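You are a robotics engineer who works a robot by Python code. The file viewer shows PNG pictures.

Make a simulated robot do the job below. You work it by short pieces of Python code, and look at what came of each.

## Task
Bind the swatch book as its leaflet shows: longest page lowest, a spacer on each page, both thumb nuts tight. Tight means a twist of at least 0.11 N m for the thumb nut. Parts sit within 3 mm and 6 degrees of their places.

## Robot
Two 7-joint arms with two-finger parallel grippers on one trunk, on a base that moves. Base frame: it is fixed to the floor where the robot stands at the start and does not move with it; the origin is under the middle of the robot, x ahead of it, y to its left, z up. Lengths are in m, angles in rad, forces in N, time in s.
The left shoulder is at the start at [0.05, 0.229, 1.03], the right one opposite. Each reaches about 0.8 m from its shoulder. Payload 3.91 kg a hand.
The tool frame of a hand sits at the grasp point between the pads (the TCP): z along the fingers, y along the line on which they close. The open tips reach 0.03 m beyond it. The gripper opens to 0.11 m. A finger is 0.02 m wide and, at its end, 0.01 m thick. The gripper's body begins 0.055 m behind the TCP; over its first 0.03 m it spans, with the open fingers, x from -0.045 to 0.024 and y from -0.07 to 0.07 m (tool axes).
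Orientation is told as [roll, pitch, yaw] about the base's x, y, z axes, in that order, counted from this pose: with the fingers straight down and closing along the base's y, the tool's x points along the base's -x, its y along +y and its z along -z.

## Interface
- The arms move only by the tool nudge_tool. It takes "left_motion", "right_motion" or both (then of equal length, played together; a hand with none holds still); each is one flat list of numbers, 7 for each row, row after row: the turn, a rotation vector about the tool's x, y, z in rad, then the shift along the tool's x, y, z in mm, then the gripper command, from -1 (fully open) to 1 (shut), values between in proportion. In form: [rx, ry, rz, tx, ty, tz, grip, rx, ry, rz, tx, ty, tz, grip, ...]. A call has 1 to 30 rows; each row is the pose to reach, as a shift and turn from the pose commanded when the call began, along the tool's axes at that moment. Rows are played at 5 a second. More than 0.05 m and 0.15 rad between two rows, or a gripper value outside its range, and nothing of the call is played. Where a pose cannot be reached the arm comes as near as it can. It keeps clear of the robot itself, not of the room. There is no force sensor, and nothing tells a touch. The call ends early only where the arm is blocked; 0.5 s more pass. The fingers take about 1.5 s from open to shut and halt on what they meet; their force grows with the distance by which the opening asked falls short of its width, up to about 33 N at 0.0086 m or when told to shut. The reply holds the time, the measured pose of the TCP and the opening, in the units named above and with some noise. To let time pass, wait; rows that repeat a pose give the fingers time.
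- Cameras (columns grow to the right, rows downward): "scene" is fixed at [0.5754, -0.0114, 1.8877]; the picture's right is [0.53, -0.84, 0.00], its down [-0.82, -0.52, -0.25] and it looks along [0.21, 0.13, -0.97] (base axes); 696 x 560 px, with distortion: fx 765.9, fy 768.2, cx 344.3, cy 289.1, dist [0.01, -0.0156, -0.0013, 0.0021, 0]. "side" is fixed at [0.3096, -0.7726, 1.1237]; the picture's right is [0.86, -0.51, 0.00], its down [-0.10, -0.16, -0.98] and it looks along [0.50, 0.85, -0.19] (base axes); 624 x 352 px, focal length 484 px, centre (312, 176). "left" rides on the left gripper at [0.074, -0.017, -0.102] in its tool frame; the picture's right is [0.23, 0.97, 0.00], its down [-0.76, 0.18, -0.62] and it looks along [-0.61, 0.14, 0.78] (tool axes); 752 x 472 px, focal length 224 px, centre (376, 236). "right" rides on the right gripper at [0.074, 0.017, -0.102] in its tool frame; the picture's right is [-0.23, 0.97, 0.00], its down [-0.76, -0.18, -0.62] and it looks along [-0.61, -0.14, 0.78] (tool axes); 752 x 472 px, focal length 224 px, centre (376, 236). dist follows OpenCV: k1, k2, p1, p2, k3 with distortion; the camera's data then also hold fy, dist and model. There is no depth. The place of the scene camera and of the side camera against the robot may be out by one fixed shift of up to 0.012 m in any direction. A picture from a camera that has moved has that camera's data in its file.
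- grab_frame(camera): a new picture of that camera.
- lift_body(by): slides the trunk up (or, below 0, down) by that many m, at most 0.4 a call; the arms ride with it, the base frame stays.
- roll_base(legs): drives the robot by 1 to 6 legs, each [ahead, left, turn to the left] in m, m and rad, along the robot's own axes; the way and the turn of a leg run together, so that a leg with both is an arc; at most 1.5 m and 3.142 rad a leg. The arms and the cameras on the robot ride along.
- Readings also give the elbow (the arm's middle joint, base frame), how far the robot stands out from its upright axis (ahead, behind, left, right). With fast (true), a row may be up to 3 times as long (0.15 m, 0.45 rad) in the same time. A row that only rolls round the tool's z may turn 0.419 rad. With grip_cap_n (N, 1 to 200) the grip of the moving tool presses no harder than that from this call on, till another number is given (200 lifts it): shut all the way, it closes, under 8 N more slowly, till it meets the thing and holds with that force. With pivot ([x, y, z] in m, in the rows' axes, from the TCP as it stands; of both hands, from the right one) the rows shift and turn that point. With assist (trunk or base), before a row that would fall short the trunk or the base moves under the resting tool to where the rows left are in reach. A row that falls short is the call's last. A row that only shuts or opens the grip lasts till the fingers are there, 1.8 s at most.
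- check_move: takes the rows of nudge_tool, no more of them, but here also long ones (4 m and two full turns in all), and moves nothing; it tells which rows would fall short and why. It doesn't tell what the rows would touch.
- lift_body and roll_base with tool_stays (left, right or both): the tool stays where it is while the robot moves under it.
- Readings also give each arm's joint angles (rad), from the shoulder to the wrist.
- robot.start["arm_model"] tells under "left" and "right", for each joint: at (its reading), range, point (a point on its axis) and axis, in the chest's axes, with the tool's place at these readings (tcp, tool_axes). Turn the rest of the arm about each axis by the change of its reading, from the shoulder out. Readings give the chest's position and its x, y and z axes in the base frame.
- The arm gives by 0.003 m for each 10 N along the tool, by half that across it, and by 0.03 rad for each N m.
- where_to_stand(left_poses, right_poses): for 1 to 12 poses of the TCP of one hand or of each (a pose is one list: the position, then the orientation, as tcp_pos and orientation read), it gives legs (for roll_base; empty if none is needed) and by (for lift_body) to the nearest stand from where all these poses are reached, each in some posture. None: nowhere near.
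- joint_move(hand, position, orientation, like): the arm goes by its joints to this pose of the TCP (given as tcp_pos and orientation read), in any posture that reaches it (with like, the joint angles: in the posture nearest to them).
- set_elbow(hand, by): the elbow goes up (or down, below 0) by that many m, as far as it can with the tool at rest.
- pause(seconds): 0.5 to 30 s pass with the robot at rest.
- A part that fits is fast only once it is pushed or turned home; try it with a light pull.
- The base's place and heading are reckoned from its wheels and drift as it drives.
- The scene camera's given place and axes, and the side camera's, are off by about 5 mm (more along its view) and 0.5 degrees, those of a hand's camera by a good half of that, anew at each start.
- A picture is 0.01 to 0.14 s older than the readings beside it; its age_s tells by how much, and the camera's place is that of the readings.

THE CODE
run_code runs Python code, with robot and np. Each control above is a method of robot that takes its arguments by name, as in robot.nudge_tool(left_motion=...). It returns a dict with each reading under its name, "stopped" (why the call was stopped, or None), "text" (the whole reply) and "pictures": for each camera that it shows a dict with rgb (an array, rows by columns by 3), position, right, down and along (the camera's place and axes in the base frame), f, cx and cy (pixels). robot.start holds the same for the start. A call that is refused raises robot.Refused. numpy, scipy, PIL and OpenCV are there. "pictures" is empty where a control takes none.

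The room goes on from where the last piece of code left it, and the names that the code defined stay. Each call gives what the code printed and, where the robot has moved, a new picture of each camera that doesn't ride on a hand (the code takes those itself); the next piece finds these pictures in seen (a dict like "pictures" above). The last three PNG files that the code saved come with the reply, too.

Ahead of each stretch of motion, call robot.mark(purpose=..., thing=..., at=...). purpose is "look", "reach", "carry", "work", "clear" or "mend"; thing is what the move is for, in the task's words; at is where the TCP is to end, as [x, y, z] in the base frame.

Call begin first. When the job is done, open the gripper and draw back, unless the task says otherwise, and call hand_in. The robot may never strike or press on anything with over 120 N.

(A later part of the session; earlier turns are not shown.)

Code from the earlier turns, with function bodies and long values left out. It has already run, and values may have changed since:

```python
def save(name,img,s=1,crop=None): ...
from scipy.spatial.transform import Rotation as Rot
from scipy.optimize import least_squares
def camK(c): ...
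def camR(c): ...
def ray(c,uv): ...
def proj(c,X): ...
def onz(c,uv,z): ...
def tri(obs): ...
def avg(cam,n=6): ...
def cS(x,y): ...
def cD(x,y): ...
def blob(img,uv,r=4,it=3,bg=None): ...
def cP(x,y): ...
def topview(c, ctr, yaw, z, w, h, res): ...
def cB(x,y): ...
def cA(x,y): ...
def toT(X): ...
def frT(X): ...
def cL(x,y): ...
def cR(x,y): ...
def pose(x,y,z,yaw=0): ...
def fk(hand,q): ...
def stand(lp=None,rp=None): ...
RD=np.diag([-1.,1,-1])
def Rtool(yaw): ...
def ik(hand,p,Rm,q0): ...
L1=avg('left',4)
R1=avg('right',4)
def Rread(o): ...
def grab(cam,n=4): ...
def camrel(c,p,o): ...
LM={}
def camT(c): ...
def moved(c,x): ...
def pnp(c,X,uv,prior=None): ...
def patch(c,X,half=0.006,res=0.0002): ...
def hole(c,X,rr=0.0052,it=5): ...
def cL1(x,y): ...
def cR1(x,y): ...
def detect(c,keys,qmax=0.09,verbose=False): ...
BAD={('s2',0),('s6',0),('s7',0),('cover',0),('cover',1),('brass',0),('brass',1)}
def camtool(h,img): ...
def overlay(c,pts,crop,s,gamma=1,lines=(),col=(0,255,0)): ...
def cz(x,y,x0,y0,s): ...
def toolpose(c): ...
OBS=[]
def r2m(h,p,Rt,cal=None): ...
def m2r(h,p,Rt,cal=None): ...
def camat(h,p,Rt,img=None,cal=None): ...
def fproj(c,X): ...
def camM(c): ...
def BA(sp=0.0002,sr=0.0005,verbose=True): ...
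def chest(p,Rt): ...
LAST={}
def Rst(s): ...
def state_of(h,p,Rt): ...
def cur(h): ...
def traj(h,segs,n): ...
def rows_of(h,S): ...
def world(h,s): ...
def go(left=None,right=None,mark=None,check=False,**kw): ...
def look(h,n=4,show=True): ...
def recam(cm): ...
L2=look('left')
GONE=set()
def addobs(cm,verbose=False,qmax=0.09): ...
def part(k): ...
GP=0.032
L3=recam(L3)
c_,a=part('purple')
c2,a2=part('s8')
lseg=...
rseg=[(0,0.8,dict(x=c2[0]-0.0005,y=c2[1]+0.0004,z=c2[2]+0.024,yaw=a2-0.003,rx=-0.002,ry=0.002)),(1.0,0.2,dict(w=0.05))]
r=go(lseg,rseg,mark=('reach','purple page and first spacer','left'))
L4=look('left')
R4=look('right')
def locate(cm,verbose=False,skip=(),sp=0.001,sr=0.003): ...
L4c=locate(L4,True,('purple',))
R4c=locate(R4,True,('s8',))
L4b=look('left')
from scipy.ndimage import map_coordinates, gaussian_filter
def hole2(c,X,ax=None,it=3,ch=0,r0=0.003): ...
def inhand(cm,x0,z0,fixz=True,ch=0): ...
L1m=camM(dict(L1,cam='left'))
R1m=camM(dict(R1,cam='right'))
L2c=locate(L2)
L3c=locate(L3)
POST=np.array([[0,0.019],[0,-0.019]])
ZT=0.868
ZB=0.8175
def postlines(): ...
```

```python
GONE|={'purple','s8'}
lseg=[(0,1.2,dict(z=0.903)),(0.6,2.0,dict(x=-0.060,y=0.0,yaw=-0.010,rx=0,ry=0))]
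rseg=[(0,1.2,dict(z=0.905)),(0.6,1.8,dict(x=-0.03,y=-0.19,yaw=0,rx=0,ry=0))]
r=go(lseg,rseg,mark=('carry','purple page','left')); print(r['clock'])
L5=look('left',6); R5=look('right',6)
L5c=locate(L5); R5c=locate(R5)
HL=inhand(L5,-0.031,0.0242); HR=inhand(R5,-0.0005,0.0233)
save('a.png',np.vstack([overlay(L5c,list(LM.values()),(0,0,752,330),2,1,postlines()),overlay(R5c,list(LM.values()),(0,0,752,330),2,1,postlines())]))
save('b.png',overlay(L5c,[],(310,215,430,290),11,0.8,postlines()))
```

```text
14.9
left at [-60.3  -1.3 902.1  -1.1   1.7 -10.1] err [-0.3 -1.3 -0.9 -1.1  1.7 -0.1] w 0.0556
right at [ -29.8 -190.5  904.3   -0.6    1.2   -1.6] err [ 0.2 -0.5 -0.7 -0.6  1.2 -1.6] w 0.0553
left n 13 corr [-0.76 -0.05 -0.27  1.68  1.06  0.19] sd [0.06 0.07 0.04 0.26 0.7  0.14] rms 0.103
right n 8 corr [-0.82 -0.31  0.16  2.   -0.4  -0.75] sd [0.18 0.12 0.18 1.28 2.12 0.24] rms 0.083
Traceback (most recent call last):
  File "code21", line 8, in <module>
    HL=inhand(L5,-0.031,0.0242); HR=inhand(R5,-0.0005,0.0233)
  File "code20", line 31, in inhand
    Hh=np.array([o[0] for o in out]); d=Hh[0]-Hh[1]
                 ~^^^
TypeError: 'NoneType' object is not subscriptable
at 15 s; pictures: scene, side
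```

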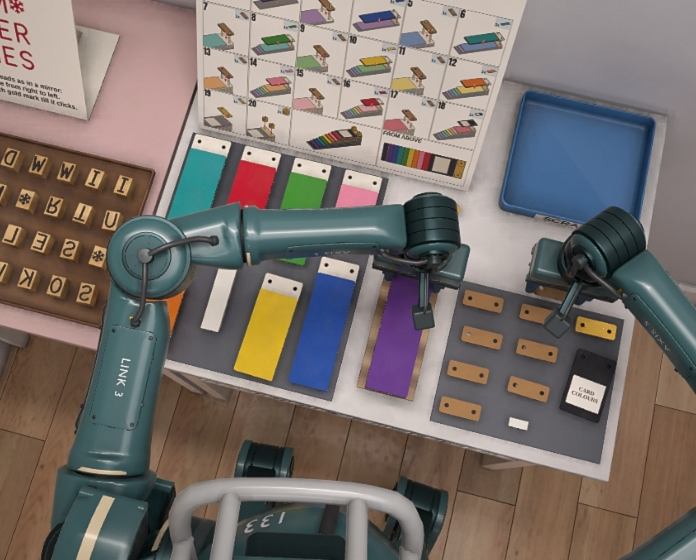

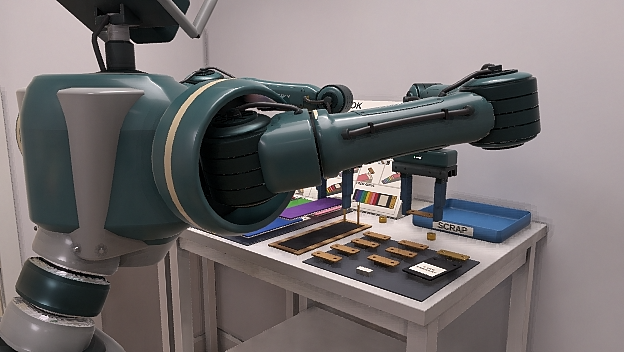

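```python
save('a.png',np.vstack([overlay(L5c,list(LM.values()),(0,0,752,330),2,1,postlines()),overlay(R5c,list(LM.values()),(0,0,752,330),2,1,postlines())]))
save('b.png',overlay(L5c,[],(310,205,430,290),11,0.8,postlines()))
```

```text
at 15 s; pictures: a.png, b.png
```

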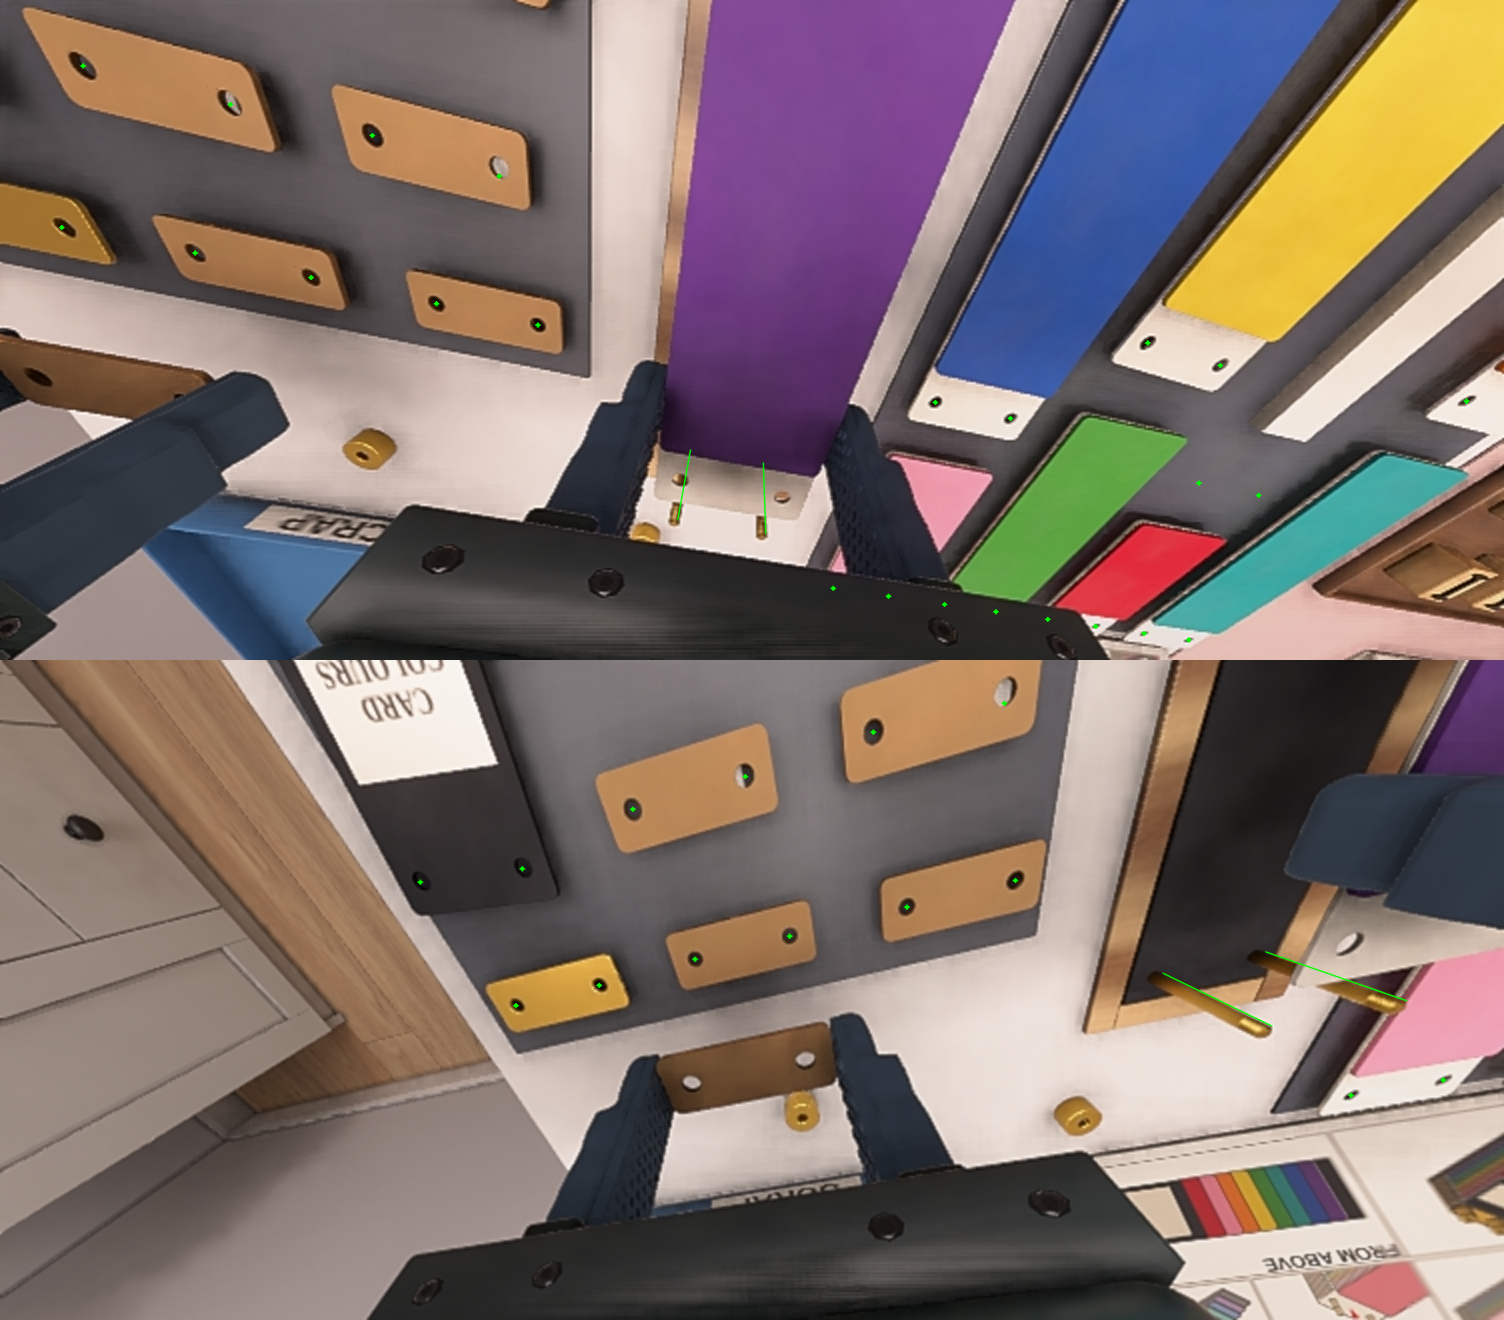

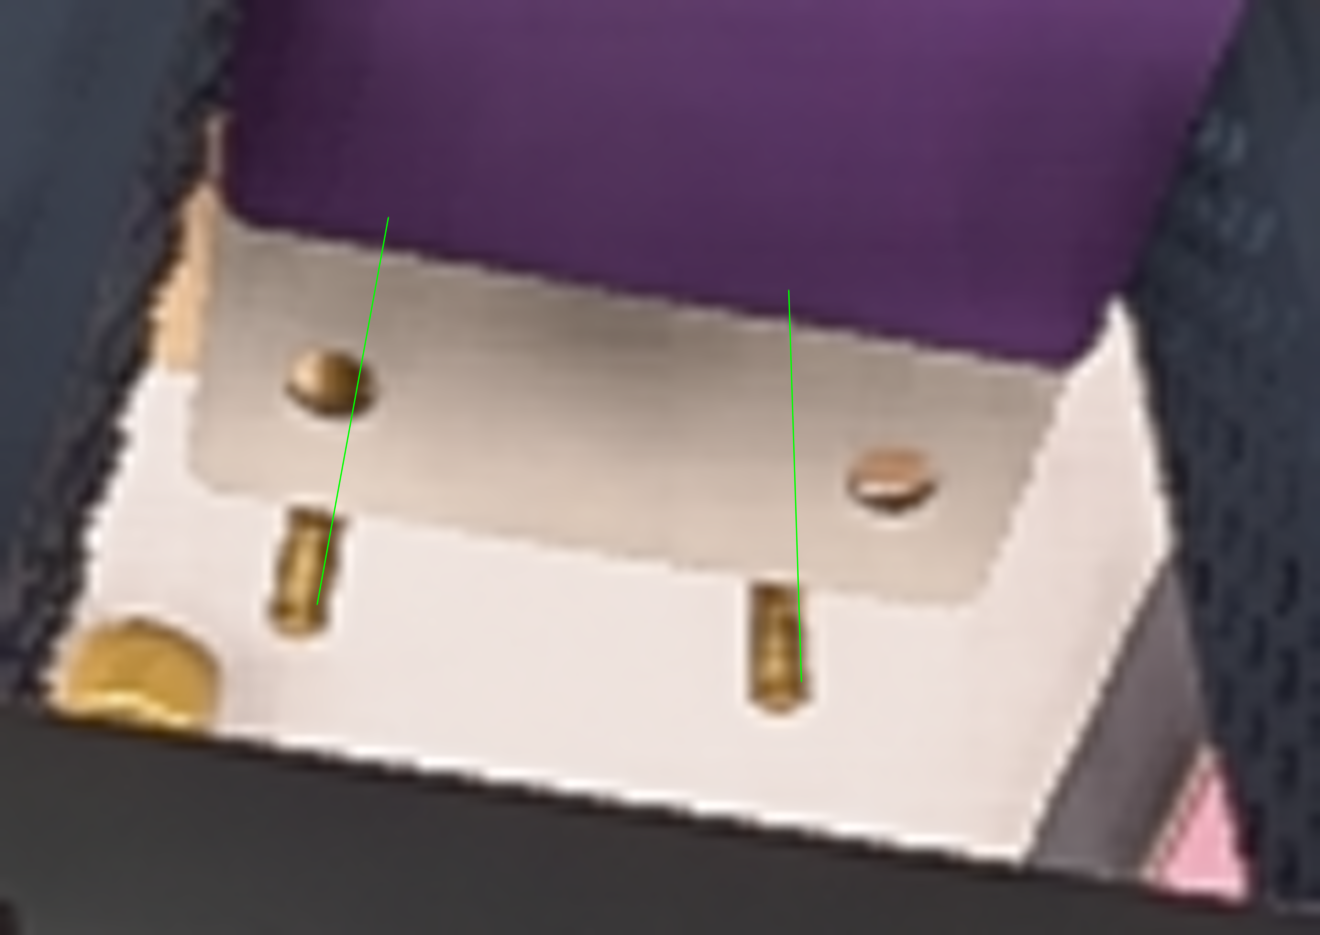

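```python
def samp(img,uv): return np.stack([map_coordinates(img[...,k],[uv[...,1],uv[...,0]],order=3,prefilter=True,mode='nearest') for k in range(3)],-1)
def sampc(img,uv):
    x0=max(int(uv[...,0].min())-6,0);y0=max(int(uv[...,1].min())-6,0);x1=int(uv[...,0].max())+7;y1=int(uv[...,1].max())+7
    return samp(img[y0:y1,x0:x1].astype(float),uv-[x0,y0])
def hole3(c,X,ax=None,it=3,r0=0.0028,fixr=True,rmax=0.0052):
    X=np.array(X,float); ax=np.eye(3)[:2] if ax is None else ax
    ang=np.arange(36)*np.pi/18; rs=np.arange(rmax,0.0008,-0.0001); D=np.c_[np.cos(ang),np.sin(ang)]
    for i in range(it):
        v=sampc(c['rgb'],fproj(c,X+(rs[None,:,None]*(D@ax)[:,None,:])))
        d=np.linalg.norm(v-v[:,:8].mean(1,keepdims=True),axis=2); rr=np.full(36,np.nan); cw=np.zeros(36)
        for a in range(36):
            thr=max(18,0.3*d[a].max()); j=np.where(d[a]>thr)[0]
            if len(j)==0 or j[0]<6: continue
            j=j[0]; k=j
            while k+1<len(rs) and k<j+12 and d[a,k+1]>d[a,k]: k+=1
            hl=d[a,k]/2; m=k
            while m>0 and d[a,m]>hl: m-=1
            rr[a]=rs[m]+(hl-d[a,m])/(d[a,m+1]-d[a,m])*(rs[1]-rs[0]); cw[a]=min(1,d[a,k]/60)
        ok=np.isfinite(rr)
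        if ok.sum()<14: return None
        Q=D[ok]*rr[ok,None]
        s=least_squares(lambda x:np.r_[cw[ok]*(np.linalg.norm(Q-x[:2],axis=1)-x[2])*1e3,(x[2]-r0)*(3e3 if fixr else 1)],[0,0,r0],loss='cauchy',f_scale=0.2,x_scale=1e-3)
        X=X+s.x[:2]@ax
    return X,fproj(c,X),float(np.sqrt(np.mean(s.fun**2))),2*s.x[2],int(ok.sum())
def inhand(cm,H0_,show=True):
    h=cm['cam']; ct=camat(h,np.zeros(3),np.eye(3),cm['rgb']); out=[hole3(ct,X) for X in H0_]
    Hh=np.array([o[0] for o in out]); d=Hh[0]-Hh[1]
    if show: print(h,'holes in tool',np.round(Hh.mean(0)*1e3,2),'sp %.2f yaw %.1f mrad'%(1e3*np.linalg.norm(d),1e3*np.arctan2(d[0],d[1])),[(round(o[2],2),round(float(o[3])*1e3,2),o[4]) for o in out])
    return Hh
for c in(L4,L5): inhand(c,HL)
for c in(R4,R5): inhand(c,HR)
for c in(L4c,R4c,L5c,R5c): OBS.append(dict(hand=c['cam'],p=c['rp'],R=c['rR'],det=c['det']))
BA(0.0005,0.0012)
def edge(c,uv,nrm,rng=2.5):
    t=np.arange(-rng-1,rng+1.01,0.1); v=sampc(c['rgb'],uv[:,None,:]+t[None,:,None]*nrm[:,None,:])
    g=np.linalg.norm(v[:,8:]-v[:,:-8],axis=2); tt=(t[8:]+t[:-8])/2; g[:,np.abs(tt)>rng]=0
    j=g.argmax(1); off=[]
    for a,jj in enumerate(j):
        w=np.clip(g[a]-0.6*g[a,jj],0,None)*(np.abs(tt-tt[jj])<1.2); off.append((w*tt).sum()/max(w.sum(),1e-9))
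    return np.array(off),g.max(1)
def silh(c,p,rad,zs):
    v=np.array(p[:2])-c['position'][:2]; D_=np.linalg.norm(v); v/=D_; n=np.array([-v[1],v[0]]); sa=rad/D_; out=[]
    for s in(1,-1):
        q=p[:2]+rad*(s*n*np.sqrt(1-sa*sa)-v*sa); out.append(np.c_[np.tile(q,(len(zs),1)),zs])
    return out
def postobs(c,j,z0,z1,rad=0.0024):
    res=[]; zs=np.linspace(z0,z1,max(4,int((z1-z0)/0.0012)))
    for si,X in enumerate(silh(c,POST[j],rad,zs)):
        uv=fproj(c,X); t=uv[-1]-uv[0]; t/=np.linalg.norm(t); n=np.array([-t[1],t[0]])
        off,g=edge(c,uv,np.tile(n,(len(uv),1)),1.8)
        res.append((c,j,si,zs[g>25],(uv+off[:,None]*n)[g>25],n))
    return res
def fitposts(views,it=3):
    global POST,PRAD
    for _ in range(it):
        ob=[o for c,j,z0,z1 in views for o in postobs(c,j,z0,z1,PRAD)]
        def f(x,per=False):
            e=[((fproj(c,silh(c,x[2*j:2*j+2],x[4],zs)[si])-uv)@n) for c,j,si,zs,uv,n in ob if len(zs)]
            return e if per else np.concatenate([a/np.sqrt(len(a))*3 for a in e])
        s=least_squares(f,np.r_[POST.ravel(),PRAD],x_scale=1e-3,loss='soft_l1',f_scale=0.2); POST=s.x[:4].reshape(2,2); PRAD=s.x[4]
    print('posts',POST*1e3,'dia',PRAD*2e3,'sp',np.linalg.norm(POST[0]-POST[1])*1e3); print([round(float(np.median(a)),2) for a in f(s.x,True)])
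L2c=locate(L2);L3c=locate(L3);L5c=locate(L5);R5c=locate(R5);L1c=locate(L1m);R1c=locate(R1m)
POST=np.array([[0.0008,0.0175],[0.0008,-0.0205]]); PRAD=0.0024
fitposts([(L2c,0,0.838,0.864),(L2c,1,0.838,0.864),(L3c,0,0.838,0.854),(L5c,0,0.857,0.866),(L5c,1,0.857,0.866),(R5c,1,0.845,0.864),(R5c,0,0.855,0.864)])
```

```text
left holes in tool [-31.15   0.29  24.2 ] sp 37.99 yaw 12.5 mrad [(0.08, 5.63, 36), (0.07, 5.55, 36)]
left holes in tool [-31.12   0.26  24.2 ] sp 37.99 yaw 14.8 mrad [(0.16, 6.0, 36), (0.19, 5.66, 36)]
right holes in tool [-0.39 -0.42 23.3 ] sp 37.96 yaw 3.3 mrad [(0.07, 5.77, 36), (0.05, 5.69, 36)]
right holes in tool [-0.14 -0.31 23.3 ] sp 37.70 yaw -5.0 mrad [(0.49, 6.14, 36), (0.47, 5.57, 36)]
G [ 4.13 -6.07 12.38 -0.53 -0.74 11.03] +- [0.3  0.26 0.36 1.23 1.51 1.2 ]
left [ 1.39 -0.06  2.55  0.79 -0.28 -4.39] +- [0.28 0.25 0.31 1.24 1.66 1.21]
right [-0.69  0.53  1.4  -0.2  -2.21 -2.45] +- [0.28 0.26 0.32 1.29 1.64 1.21]
Gl [-0.03  0.   -0.01] +- [0.27 0.2  0.29]
K [223.6065 375.4612 235.1186] hw -0.19 dz -0.94 warp [ 0.4831  0.2413 -0.7728 -1.3824  0.4251]
[[ 0.02  0.04  0.41 -0.89 -0.87 -0.39]
 [ 0.02 -0.01 -0.42  0.55 -0.2   0.36]
 [ 0.46 -0.03 -0.49 -0.37  0.28  1.26]
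 [-0.6  -0.37 -0.27 -0.22 -0.29  0.76]
 [ 0.46  0.38  0.06 -0.74  0.47 -0.25]
 [ 0.67  0.5   0.78  0.34 -0.12 -0.37]
 [ 0.06 -0.45  0.21 -0.13 -0.55  0.09]
 [-0.56 -0.12 -0.35  0.56  0.85  0.14]
 [-0.54  0.07  0.13  0.66  0.07 -0.76]]
rms px 0.06083200980522131 fingers [ 0.2  -0.1  -0.09 -0.49 -0.15  0.23  0.03  0.32 -0.17  0.18  0.38  0.21 -0.07 -0.26 -0.06 -0.1 ]
left n 12 corr [ 0.49 -0.06 -0.49 -0.27  0.42  1.35] sd [0.1  0.16 0.11 0.94 0.79 0.38] rms 0.062
left n 6 corr [-0.59 -0.37 -0.3  -0.37  0.11  0.81] sd [0.11 0.09 0.09 0.93 2.41 0.35] rms 0.034
left n 13 corr [-0.55 -0.13 -0.35  0.59  1.    0.14] sd [0.06 0.06 0.04 0.23 0.63 0.14] rms 0.054
right n 8 corr [-0.51  0.05  0.1   0.94  0.46 -0.79] sd [0.17 0.11 0.17 1.26 2.08 0.22] rms 0.027
left n 23 corr [ 0.01  0.08  0.42 -0.93 -0.89 -0.43] sd [0.28 0.19 0.21 0.48 0.72 0.3 ] rms 0.074
right n 22 corr [ 0.   -0.09 -0.48  0.76 -0.29  0.4 ] sd [0.23 0.19 0.15 0.51 0.78 0.18] rms 0.051
posts [[  2.139   17.4537]
 [  2.0925 -20.3489]] dia 4.664510189346446 sp 37.80260107809316
[-0.0, 0.06, -0.02, -0.01, -0.02, -0.19, 0.08, 0.26, -0.04, 0.13, -0.08, -0.0, -1.31, -0.19]
at 15 s; pictures: none, as the robot has not moved
```

```python
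def circ(p,rad,z,n=25): a=np.linspace(0,2*np.pi,n); return np.c_[p[0]+rad*np.cos(a),p[1]+rad*np.sin(a),np.full(n,z)]
def postdraw(c,zt=0.868,zb=0.8150):
    ls=[]
    for p in POST:
        ls+=silh(c,p,PRAD,np.array([zb,zt]))+[circ(p,PRAD,zb),circ(p,PRAD,zt)]
    return ls
save('a.png',np.vstack([overlay(L2c,[],(20,160,150,215),11,0.8,postdraw(L2c)),overlay(R5c,[],(575,140,705,195),11,0.8,postdraw(R5c))]))
save('b.png',overlay(L5c,[],(325,240,395,280),20,0.8,postdraw(L5c)))
# tip: far end of the silhouette along the axis
for nm,c,j in(('L2',L2c,0),('L2',L2c,1),('L5',L5c,0),('L5',L5c,1),('R5',R5c,1)):
    uv=fproj(c,np.array([[*POST[j],0.866],[*POST[j],0.869]])); t=uv[1]-uv[0]; sc=np.linalg.norm(t)/3; t/=np.linalg.norm(t)
    off,g=edge(c,uv[1:],t[None],4); v=np.array([*POST[j],0.868])-c['position']
    print(nm,j,'apparent end z',869+off[0]/sc,'view angle from vertical',np.degrees(np.arccos(-v[2]/np.linalg.norm(v))))
```

```text
L2 0 apparent end z 869.5759645737977 view angle from vertical 57.8476859296396
L2 1 apparent end z 869.4513099066627 view angle from vertical 60.63044831425366
L5 0 apparent end z 869.803588528907 view angle from vertical 46.877944980277356
L5 1 apparent end z 869.8032627768547 view angle from vertical 45.95577984061653
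R5 1 apparent end z 869.8920470056286 view angle from vertical 53.38766574872907
at 15 s; pictures: a.png, b.png
```

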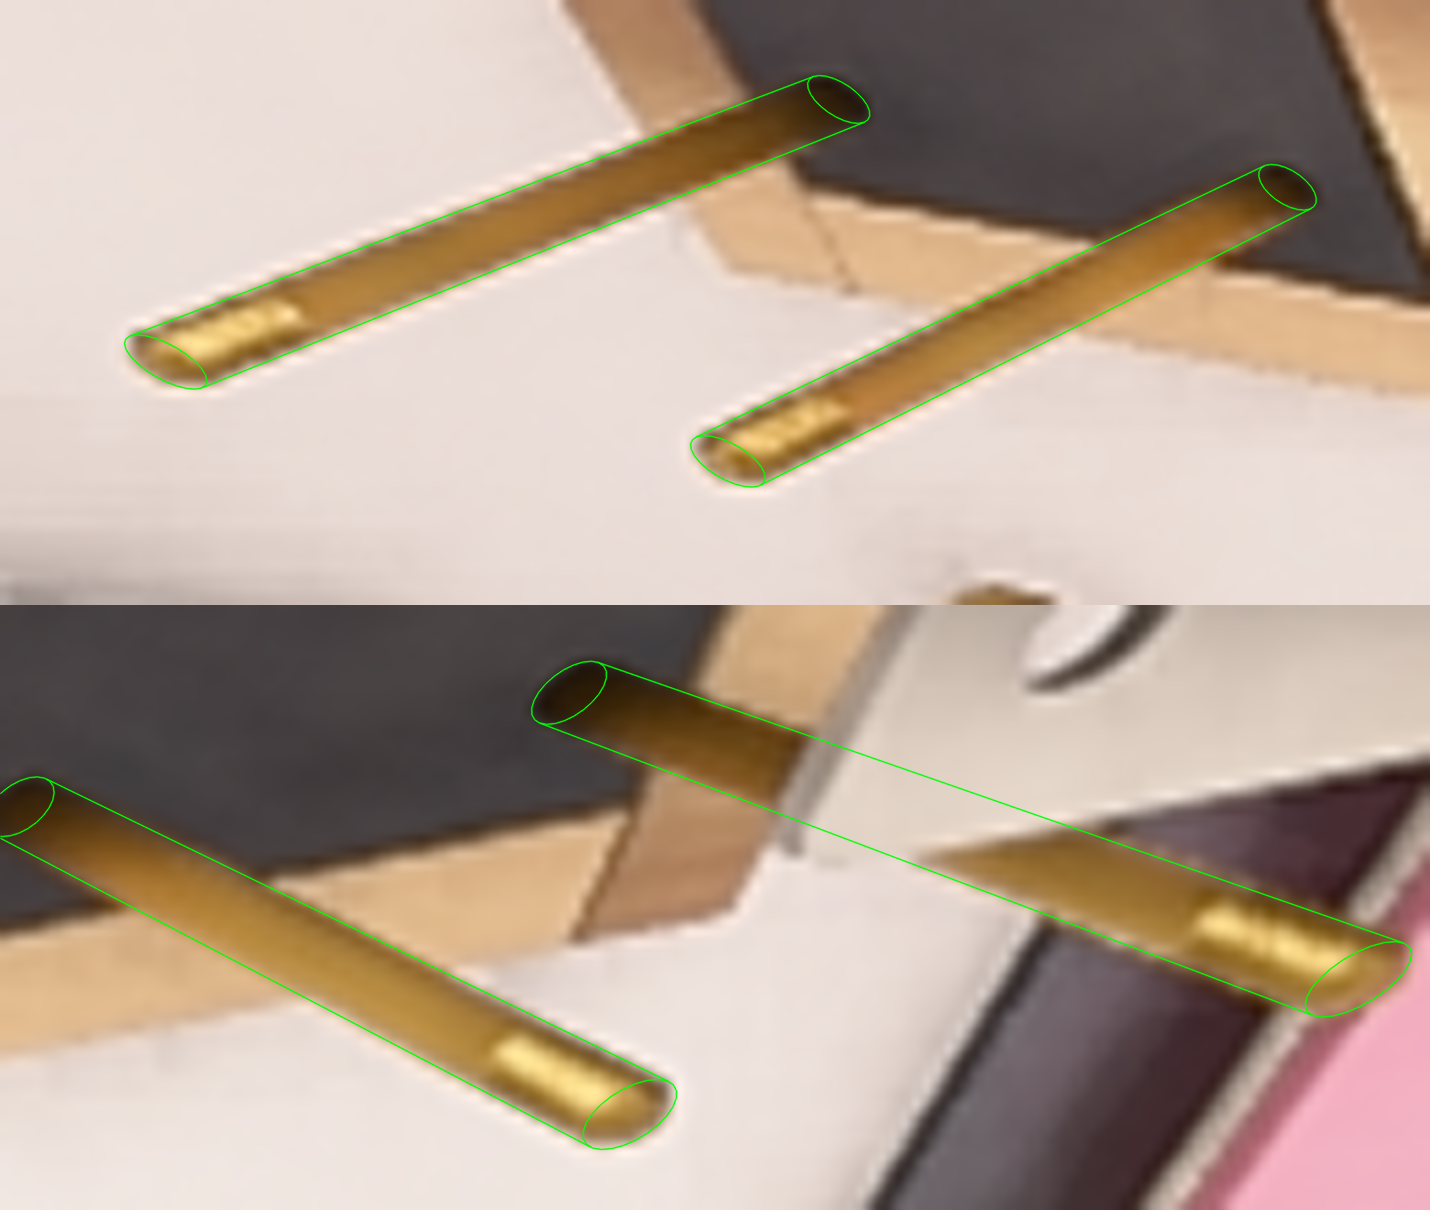

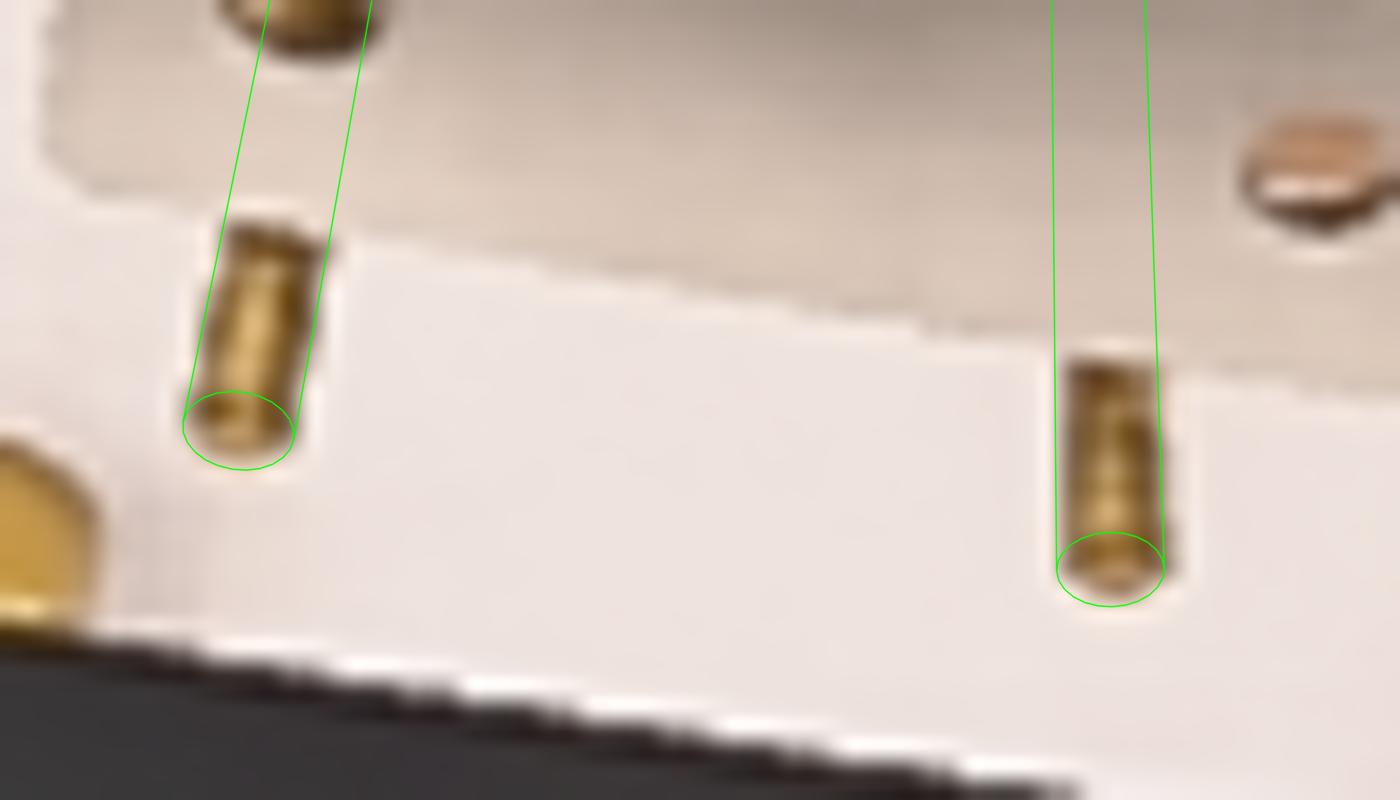

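```python
print(tri([(L3c,cz(963,458,0,185,9)),(L2c,cz(1322,441,20,150,9))]), tri([(L3c,cz(995,438,0,185,9)),(L2c,cz(1341,430,20,150,9))]))
print(tri([(L2c,cz(597,308,20,150,9)),(R5c,cz(1087,371,0,0,2))]))
pm=POST.mean(0); pd=POST[0]-POST[1]; pd/=np.linalg.norm(pd); POST=np.array([pm+0.019*pd,pm-0.019*pd]); ZT=0.8685
def misalign(c,Hh,show=True):
    X=c['tp']+Hh@c['tR'].T; d=X[0]-X[1]; pd=POST[0]-POST[1]
    e=X.mean(0)[:2]-POST.mean(0); ey=np.arctan2(d[1],d[0])-np.arctan2(pd[1],pd[0])
    if show: print('holes-posts mm',np.round(e*1e3,2),'yaw %.1f mrad'%(ey*1e3),'top z %.1f'%(X[:,2].mean()*1e3),'each',np.round((X[:,:2]-POST)*1e3,2).tolist())
    return e,ey,X.mean(0)
def aim(c,Hh,ztop):
    "commanded state that puts the holes over the posts with their top face at ztop"
    e,ey,Xm=misalign(c,Hh); s=cur(c['cam']); arm=(Xm-c['tp'])[:2]
    a2=Rot.from_euler('z',-ey).as_matrix()[:2,:2]@arm
    d=-e-(a2-arm)
    return dict(x=s[0]+d[0],y=s[1]+d[1],z=s[2]+ztop-Xm[2],yaw=s[5]-ey)
HL=inhand(L4,HL); HR=inhand(R4,HR)
t=aim(L5c,HL,ZT+0.0035); print(t,cur('left'))
z=t.pop('z')
r=go([(0,0.8,t),(0.2,0.8,dict(z=z))],mark=('carry','purple page','left'))
L6=look('left',6); L6c=locate(L6); misalign(L6c,HL); inhand(L6,HL)
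R6=look('right',6); R6c=locate(R6)
save('a.png',np.vstack([overlay(L6c,[],(310,215,430,270),11,0.8,postdraw(L6c)),overlay(R6c,[],(600,140,720,220),11,0.8)]))
```

```text
(array([0.0257, 0.0379, 0.813 ]), [array([-0.14, -0.09]), array([0.09, 0.08])]) (array([0.0262, 0.0375, 0.8093]), [array([-0.09, -0.06]), array([0.06, 0.05])])
(array([ 0.0246, -0.0411,  0.8137]), [array([ 0.04, -0.47]), array([0.11, 0.53])])
left holes in tool [-31.11   0.3   24.2 ] sp 37.97 yaw 13.2 mrad [(0.08, 5.62, 36), (0.07, 5.54, 36)]
right holes in tool [-0.4  -0.42 23.3 ] sp 37.97 yaw 4.0 mrad [(0.07, 5.77, 36), (0.05, 5.69, 36)]
holes-posts mm [-32.18   0.06] yaw 3.5 mrad top z 877.5 each [[-32.24, 0.04], [-32.11, 0.07]]
{'x': np.float64(-0.028143111481286127), 'y': np.float64(0.00012454077647081486), 'z': np.float64(0.8975253819891285), 'yaw': np.float64(-0.014538907391261745)} [-0.0603  0.0001  0.9031  0.0008 -0.0012 -0.011   0.05  ]
left at [-26.9  -0.5 897.9   0.2   0.3 -11.2] err [ 1.2 -0.7  0.3 -0.6  1.5  3.4] w 0.0556
left n 14 corr [-0.35  0.13 -0.91  0.11  0.25 -0.47] sd [0.05 0.07 0.04 0.31 0.57 0.15] rms 0.069
holes-posts mm [1.71 0.99] yaw 2.8 mrad top z 872.7 each [[1.66, 0.98], [1.77, 1.0]]
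left holes in tool [-31.1    0.36  24.2 ] sp 37.88 yaw 15.5 mrad [(0.25, 6.08, 36), (0.22, 6.03, 36)]
right at [ -30.5 -190.7  904.5    0.3   -0.2   -2.6] err [-0.  -0.4 -0.7 -0.5  1.1 -1.6] w 0.0553
right n 7 corr [-0.61  0.09  0.17  0.63  0.02 -0.73] sd [0.18 0.13 0.18 1.44 2.16 0.31] rms 0.033
at 16 s; pictures: scene, side, a.png
```

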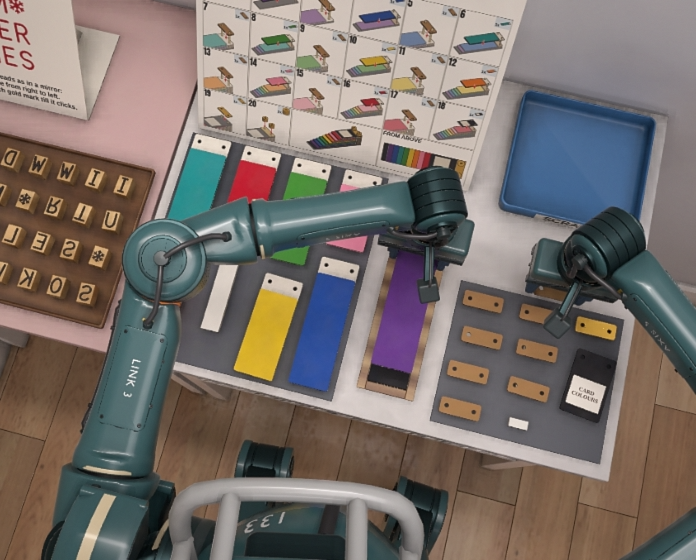

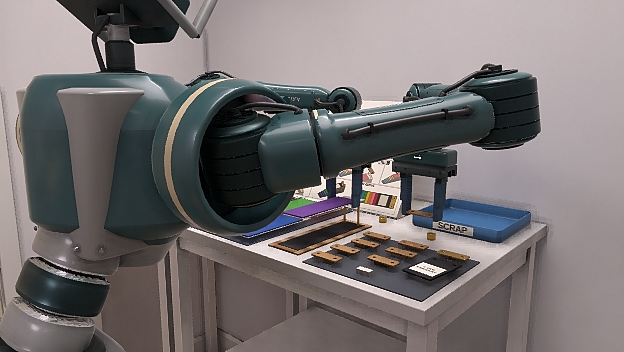

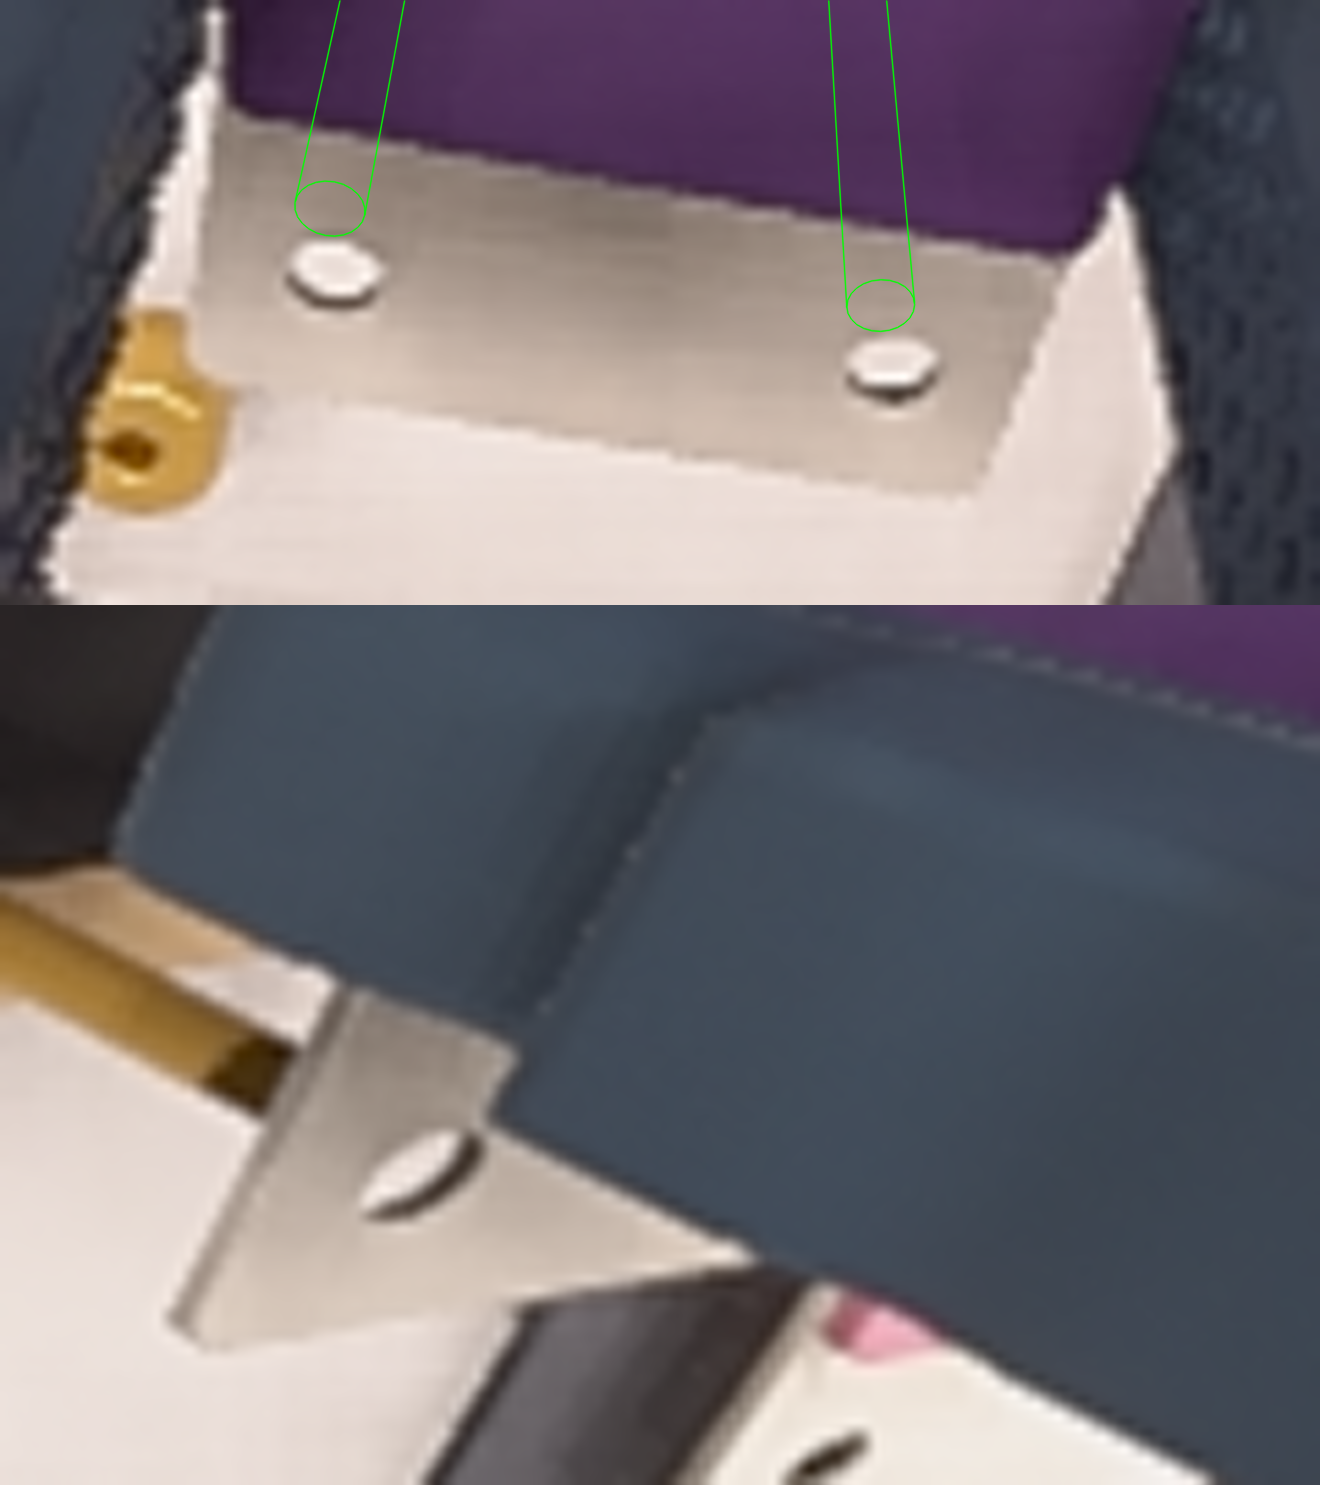

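```python
LOG=[]
def terr(c):
    s=np.r_[c['tp'],Rot.from_matrix(c['tR']@RD.T).as_euler('xyz')]; c0=cur(c['cam']); e=s-c0[:6]; e[5]=(e[5]+np.pi)%(2*np.pi)-np.pi
    LOG.append((c['cam'],c0.copy(),e,LAST['r'][c['cam']+'_joint angles'])); print('true-cmd',np.round(e*1e3,2),LAST['r'][c['cam']+'_joint angles']); return e
terr(L6c)
t=aim(L6c,HL,ZT+0.0028)
r=go([(0,0.4,t)],mark=('carry','purple page','left'))
L7=look('left',6); L7c=locate(L7); misalign(L7c,HL); terr(L7c); print(r['clock'])
```

```text
true-cmd [ 0.88 -0.53 -0.56 -0.49  1.76  2.91] [1.763, 0.077, -1.707, 1.239, -1.351, 1.522, -2.016]
holes-posts mm [1.71 0.99] yaw 2.8 mrad top z 872.7 each [[1.66, 0.98], [1.77, 1.0]]
left at [-29.1   0.  895.   -0.1   0.2 -20.4] err [ 0.8  0.8 -1.1 -0.9  1.4 -3. ] w 0.0556
left n 14 corr [-0.06 -0.92  0.69  0.22 -0.95 -0.86] sd [0.05 0.07 0.04 0.31 0.57 0.15] rms 0.064
holes-posts mm [-0.14  0.18] yaw -6.8 mrad top z 871.5 each [[-0.01, 0.17], [-0.27, 0.19]]
true-cmd [ 0.71 -0.14 -0.41 -0.64  0.42 -3.85] [1.761, 0.079, -1.707, 1.25, -1.353, 1.518, -2.018]
16.7
at 17 s; pictures: scene, side
```

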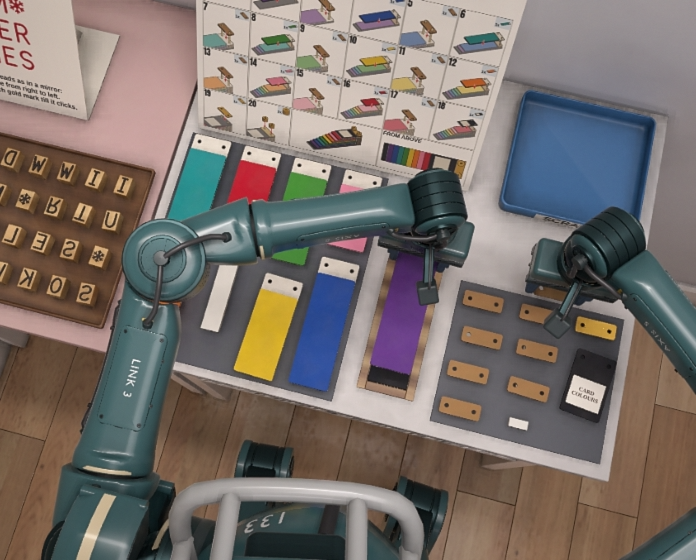

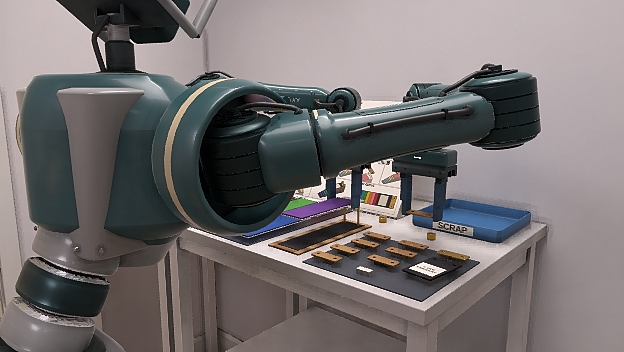

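```python
s=cur('left')
r=go([(0,0.8,dict(z=s[2]-0.007))],mark=('carry','purple page','left'))
L8=look('left',6); L8c=locate(L8); misalign(L8c,HL); terr(L8c); print(r['clock'])
save('a.png',np.vstack([overlay(L7c,[],(310,215,430,270),11,0.8),overlay(L8c,[],(310,215,430,270),11,0.8)]))
```

```text
left at [-28.7  -2.5 888.9   1.2  -0.7 -19.9] err [ 1.2 -1.7 -0.2  0.4  0.5 -2.5] w 0.0556
left n 12 corr [-0.27  1.42 -0.33 -0.63  1.43 -0.5 ] sd [0.05 0.07 0.04 0.3  0.62 0.15] rms 0.098
holes-posts mm [0.04 0.1 ] yaw -5.9 mrad top z 864.3 each [[0.15, 0.08], [-0.08, 0.11]]
true-cmd [ 0.92 -0.26 -0.55 -0.26  1.97 -3.01] [1.751, 0.079, -1.714, 1.251, -1.361, 1.508, -2.014]
17.7
at 18 s; pictures: scene, side, a.png
```

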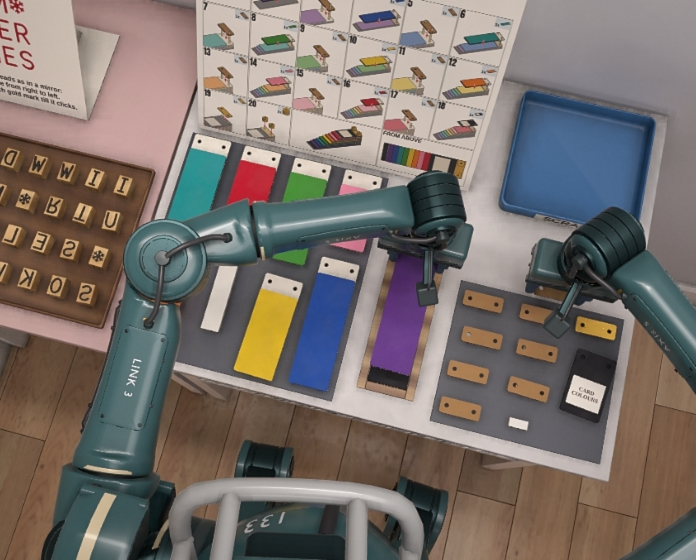

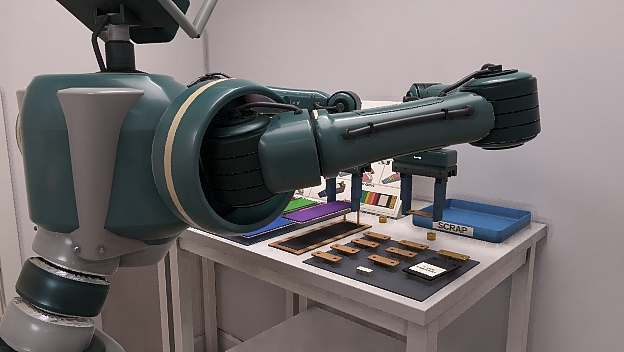

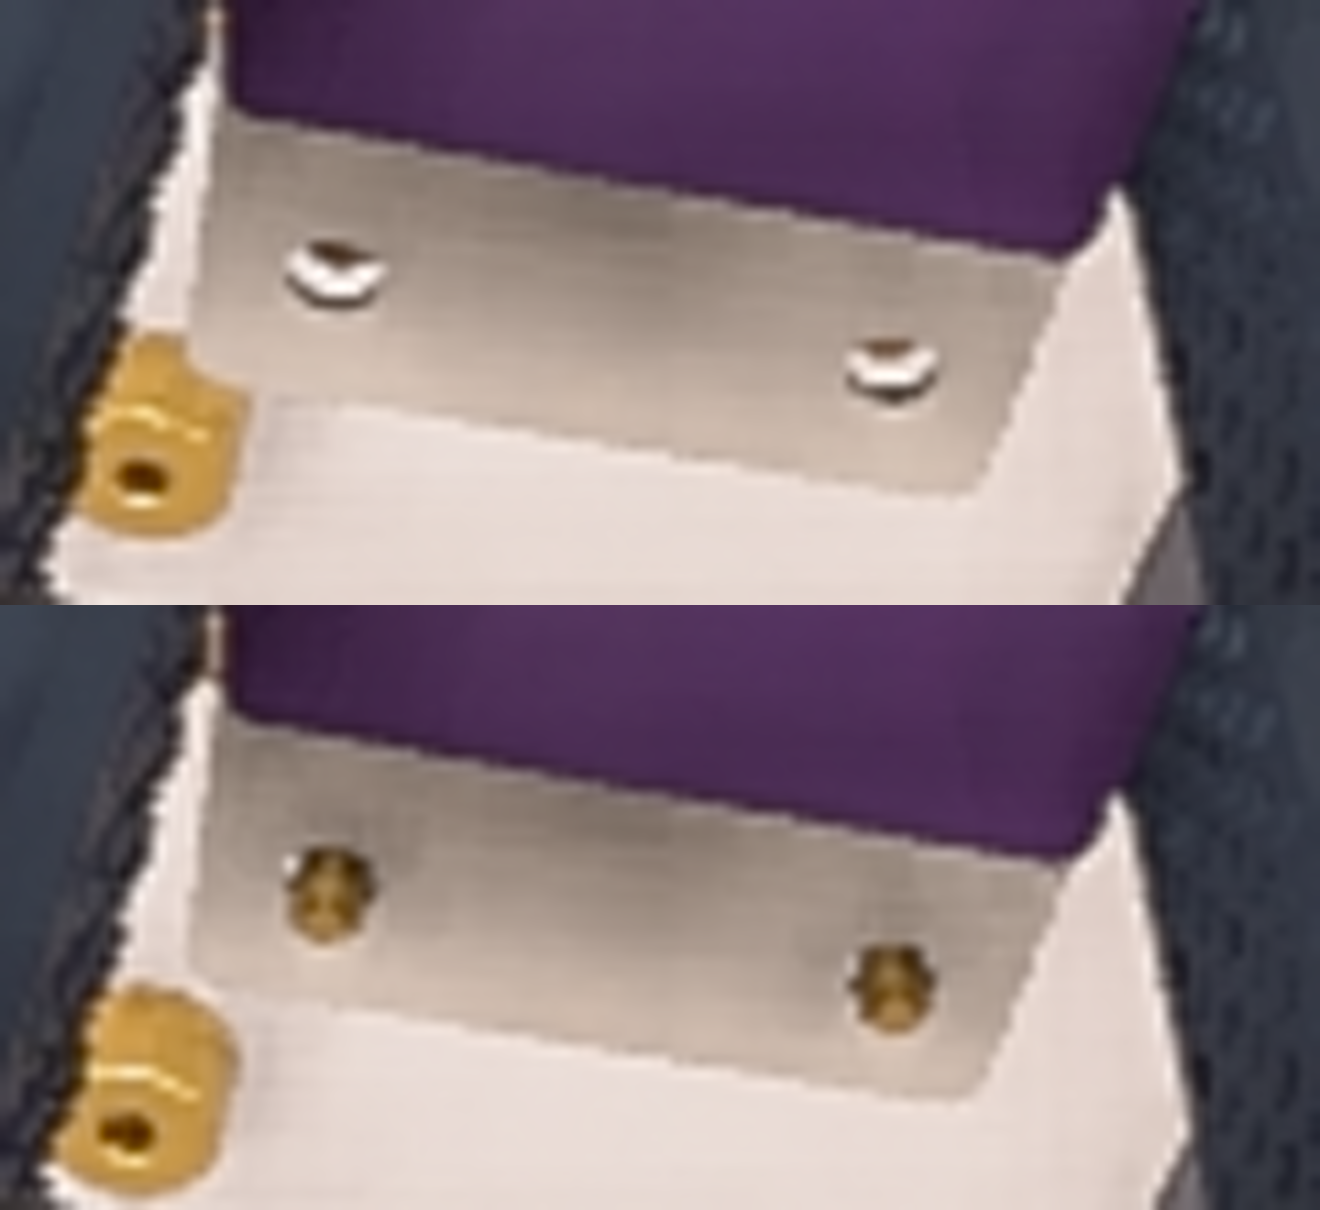

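```python
r=go([(0,1.4,dict(z=0.8452))],mark=('carry','purple page','left'))
L9=look('left',4); L9c=locate(L9); misalign(L9c,HL); terr(L9c)
r=go([(0,0.2,dict(w=0.068))],mark=('clear','purple page','left'))
L10=look('left',4); L10c=locate(L10); print(r['clock'])
R10=look('right',4); R10c=locate(R10)
save('a.png',np.vstack([overlay(L9c,[],(290,190,450,280),8,0.8),overlay(L10c,[],(290,190,450,280),8,0.8)]))
save('b.png',overlay(R10c,[],(500,0,752,220),5,0.8))
```

```text
left at [-30.1  -0.9 848.   -1.3  -1.9 -20.2] err [-0.3 -0.1  2.8 -2.1 -0.7 -2.8] w 0.0556
left n 10 corr [ 0.47  0.48 -0.71  0.18  0.8  -0.17] sd [0.03 0.06 0.03 0.29 0.58 0.17] rms 0.097
holes-posts mm [-0.63  0.68] yaw -5.9 mrad top z 823.1 each [[-0.52, 0.67], [-0.75, 0.69]]
true-cmd [ 0.2   0.37  2.1  -1.95  0.07 -3.  ] [1.682, 0.082, -1.751, 1.265, -1.412, 1.442, -2.004]
left at [-29.1  -0.6 846.4  -2.1  -1.5 -21. ] err [ 0.8  0.1  1.2 -2.9 -0.3 -3.6] w 0.0683
left n 10 corr [-0.48 -0.45  0.61 -0.28  0.05 -0.37] sd [0.03 0.06 0.03 0.29 0.59 0.17] rms 0.096
20.0
right at [ -30.8 -191.   904.5    0.5   -0.3   -2.8] err [-0.3 -0.7 -0.7 -0.4  0.9 -1.8] w 0.0553
right n 6 corr [-0.52  0.14  0.09  0.14  0.44 -0.93] sd [0.22 0.18 0.18 2.07 2.6  0.61] rms 0.018
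at 20 s; pictures: scene, side, a.png, b.png
```

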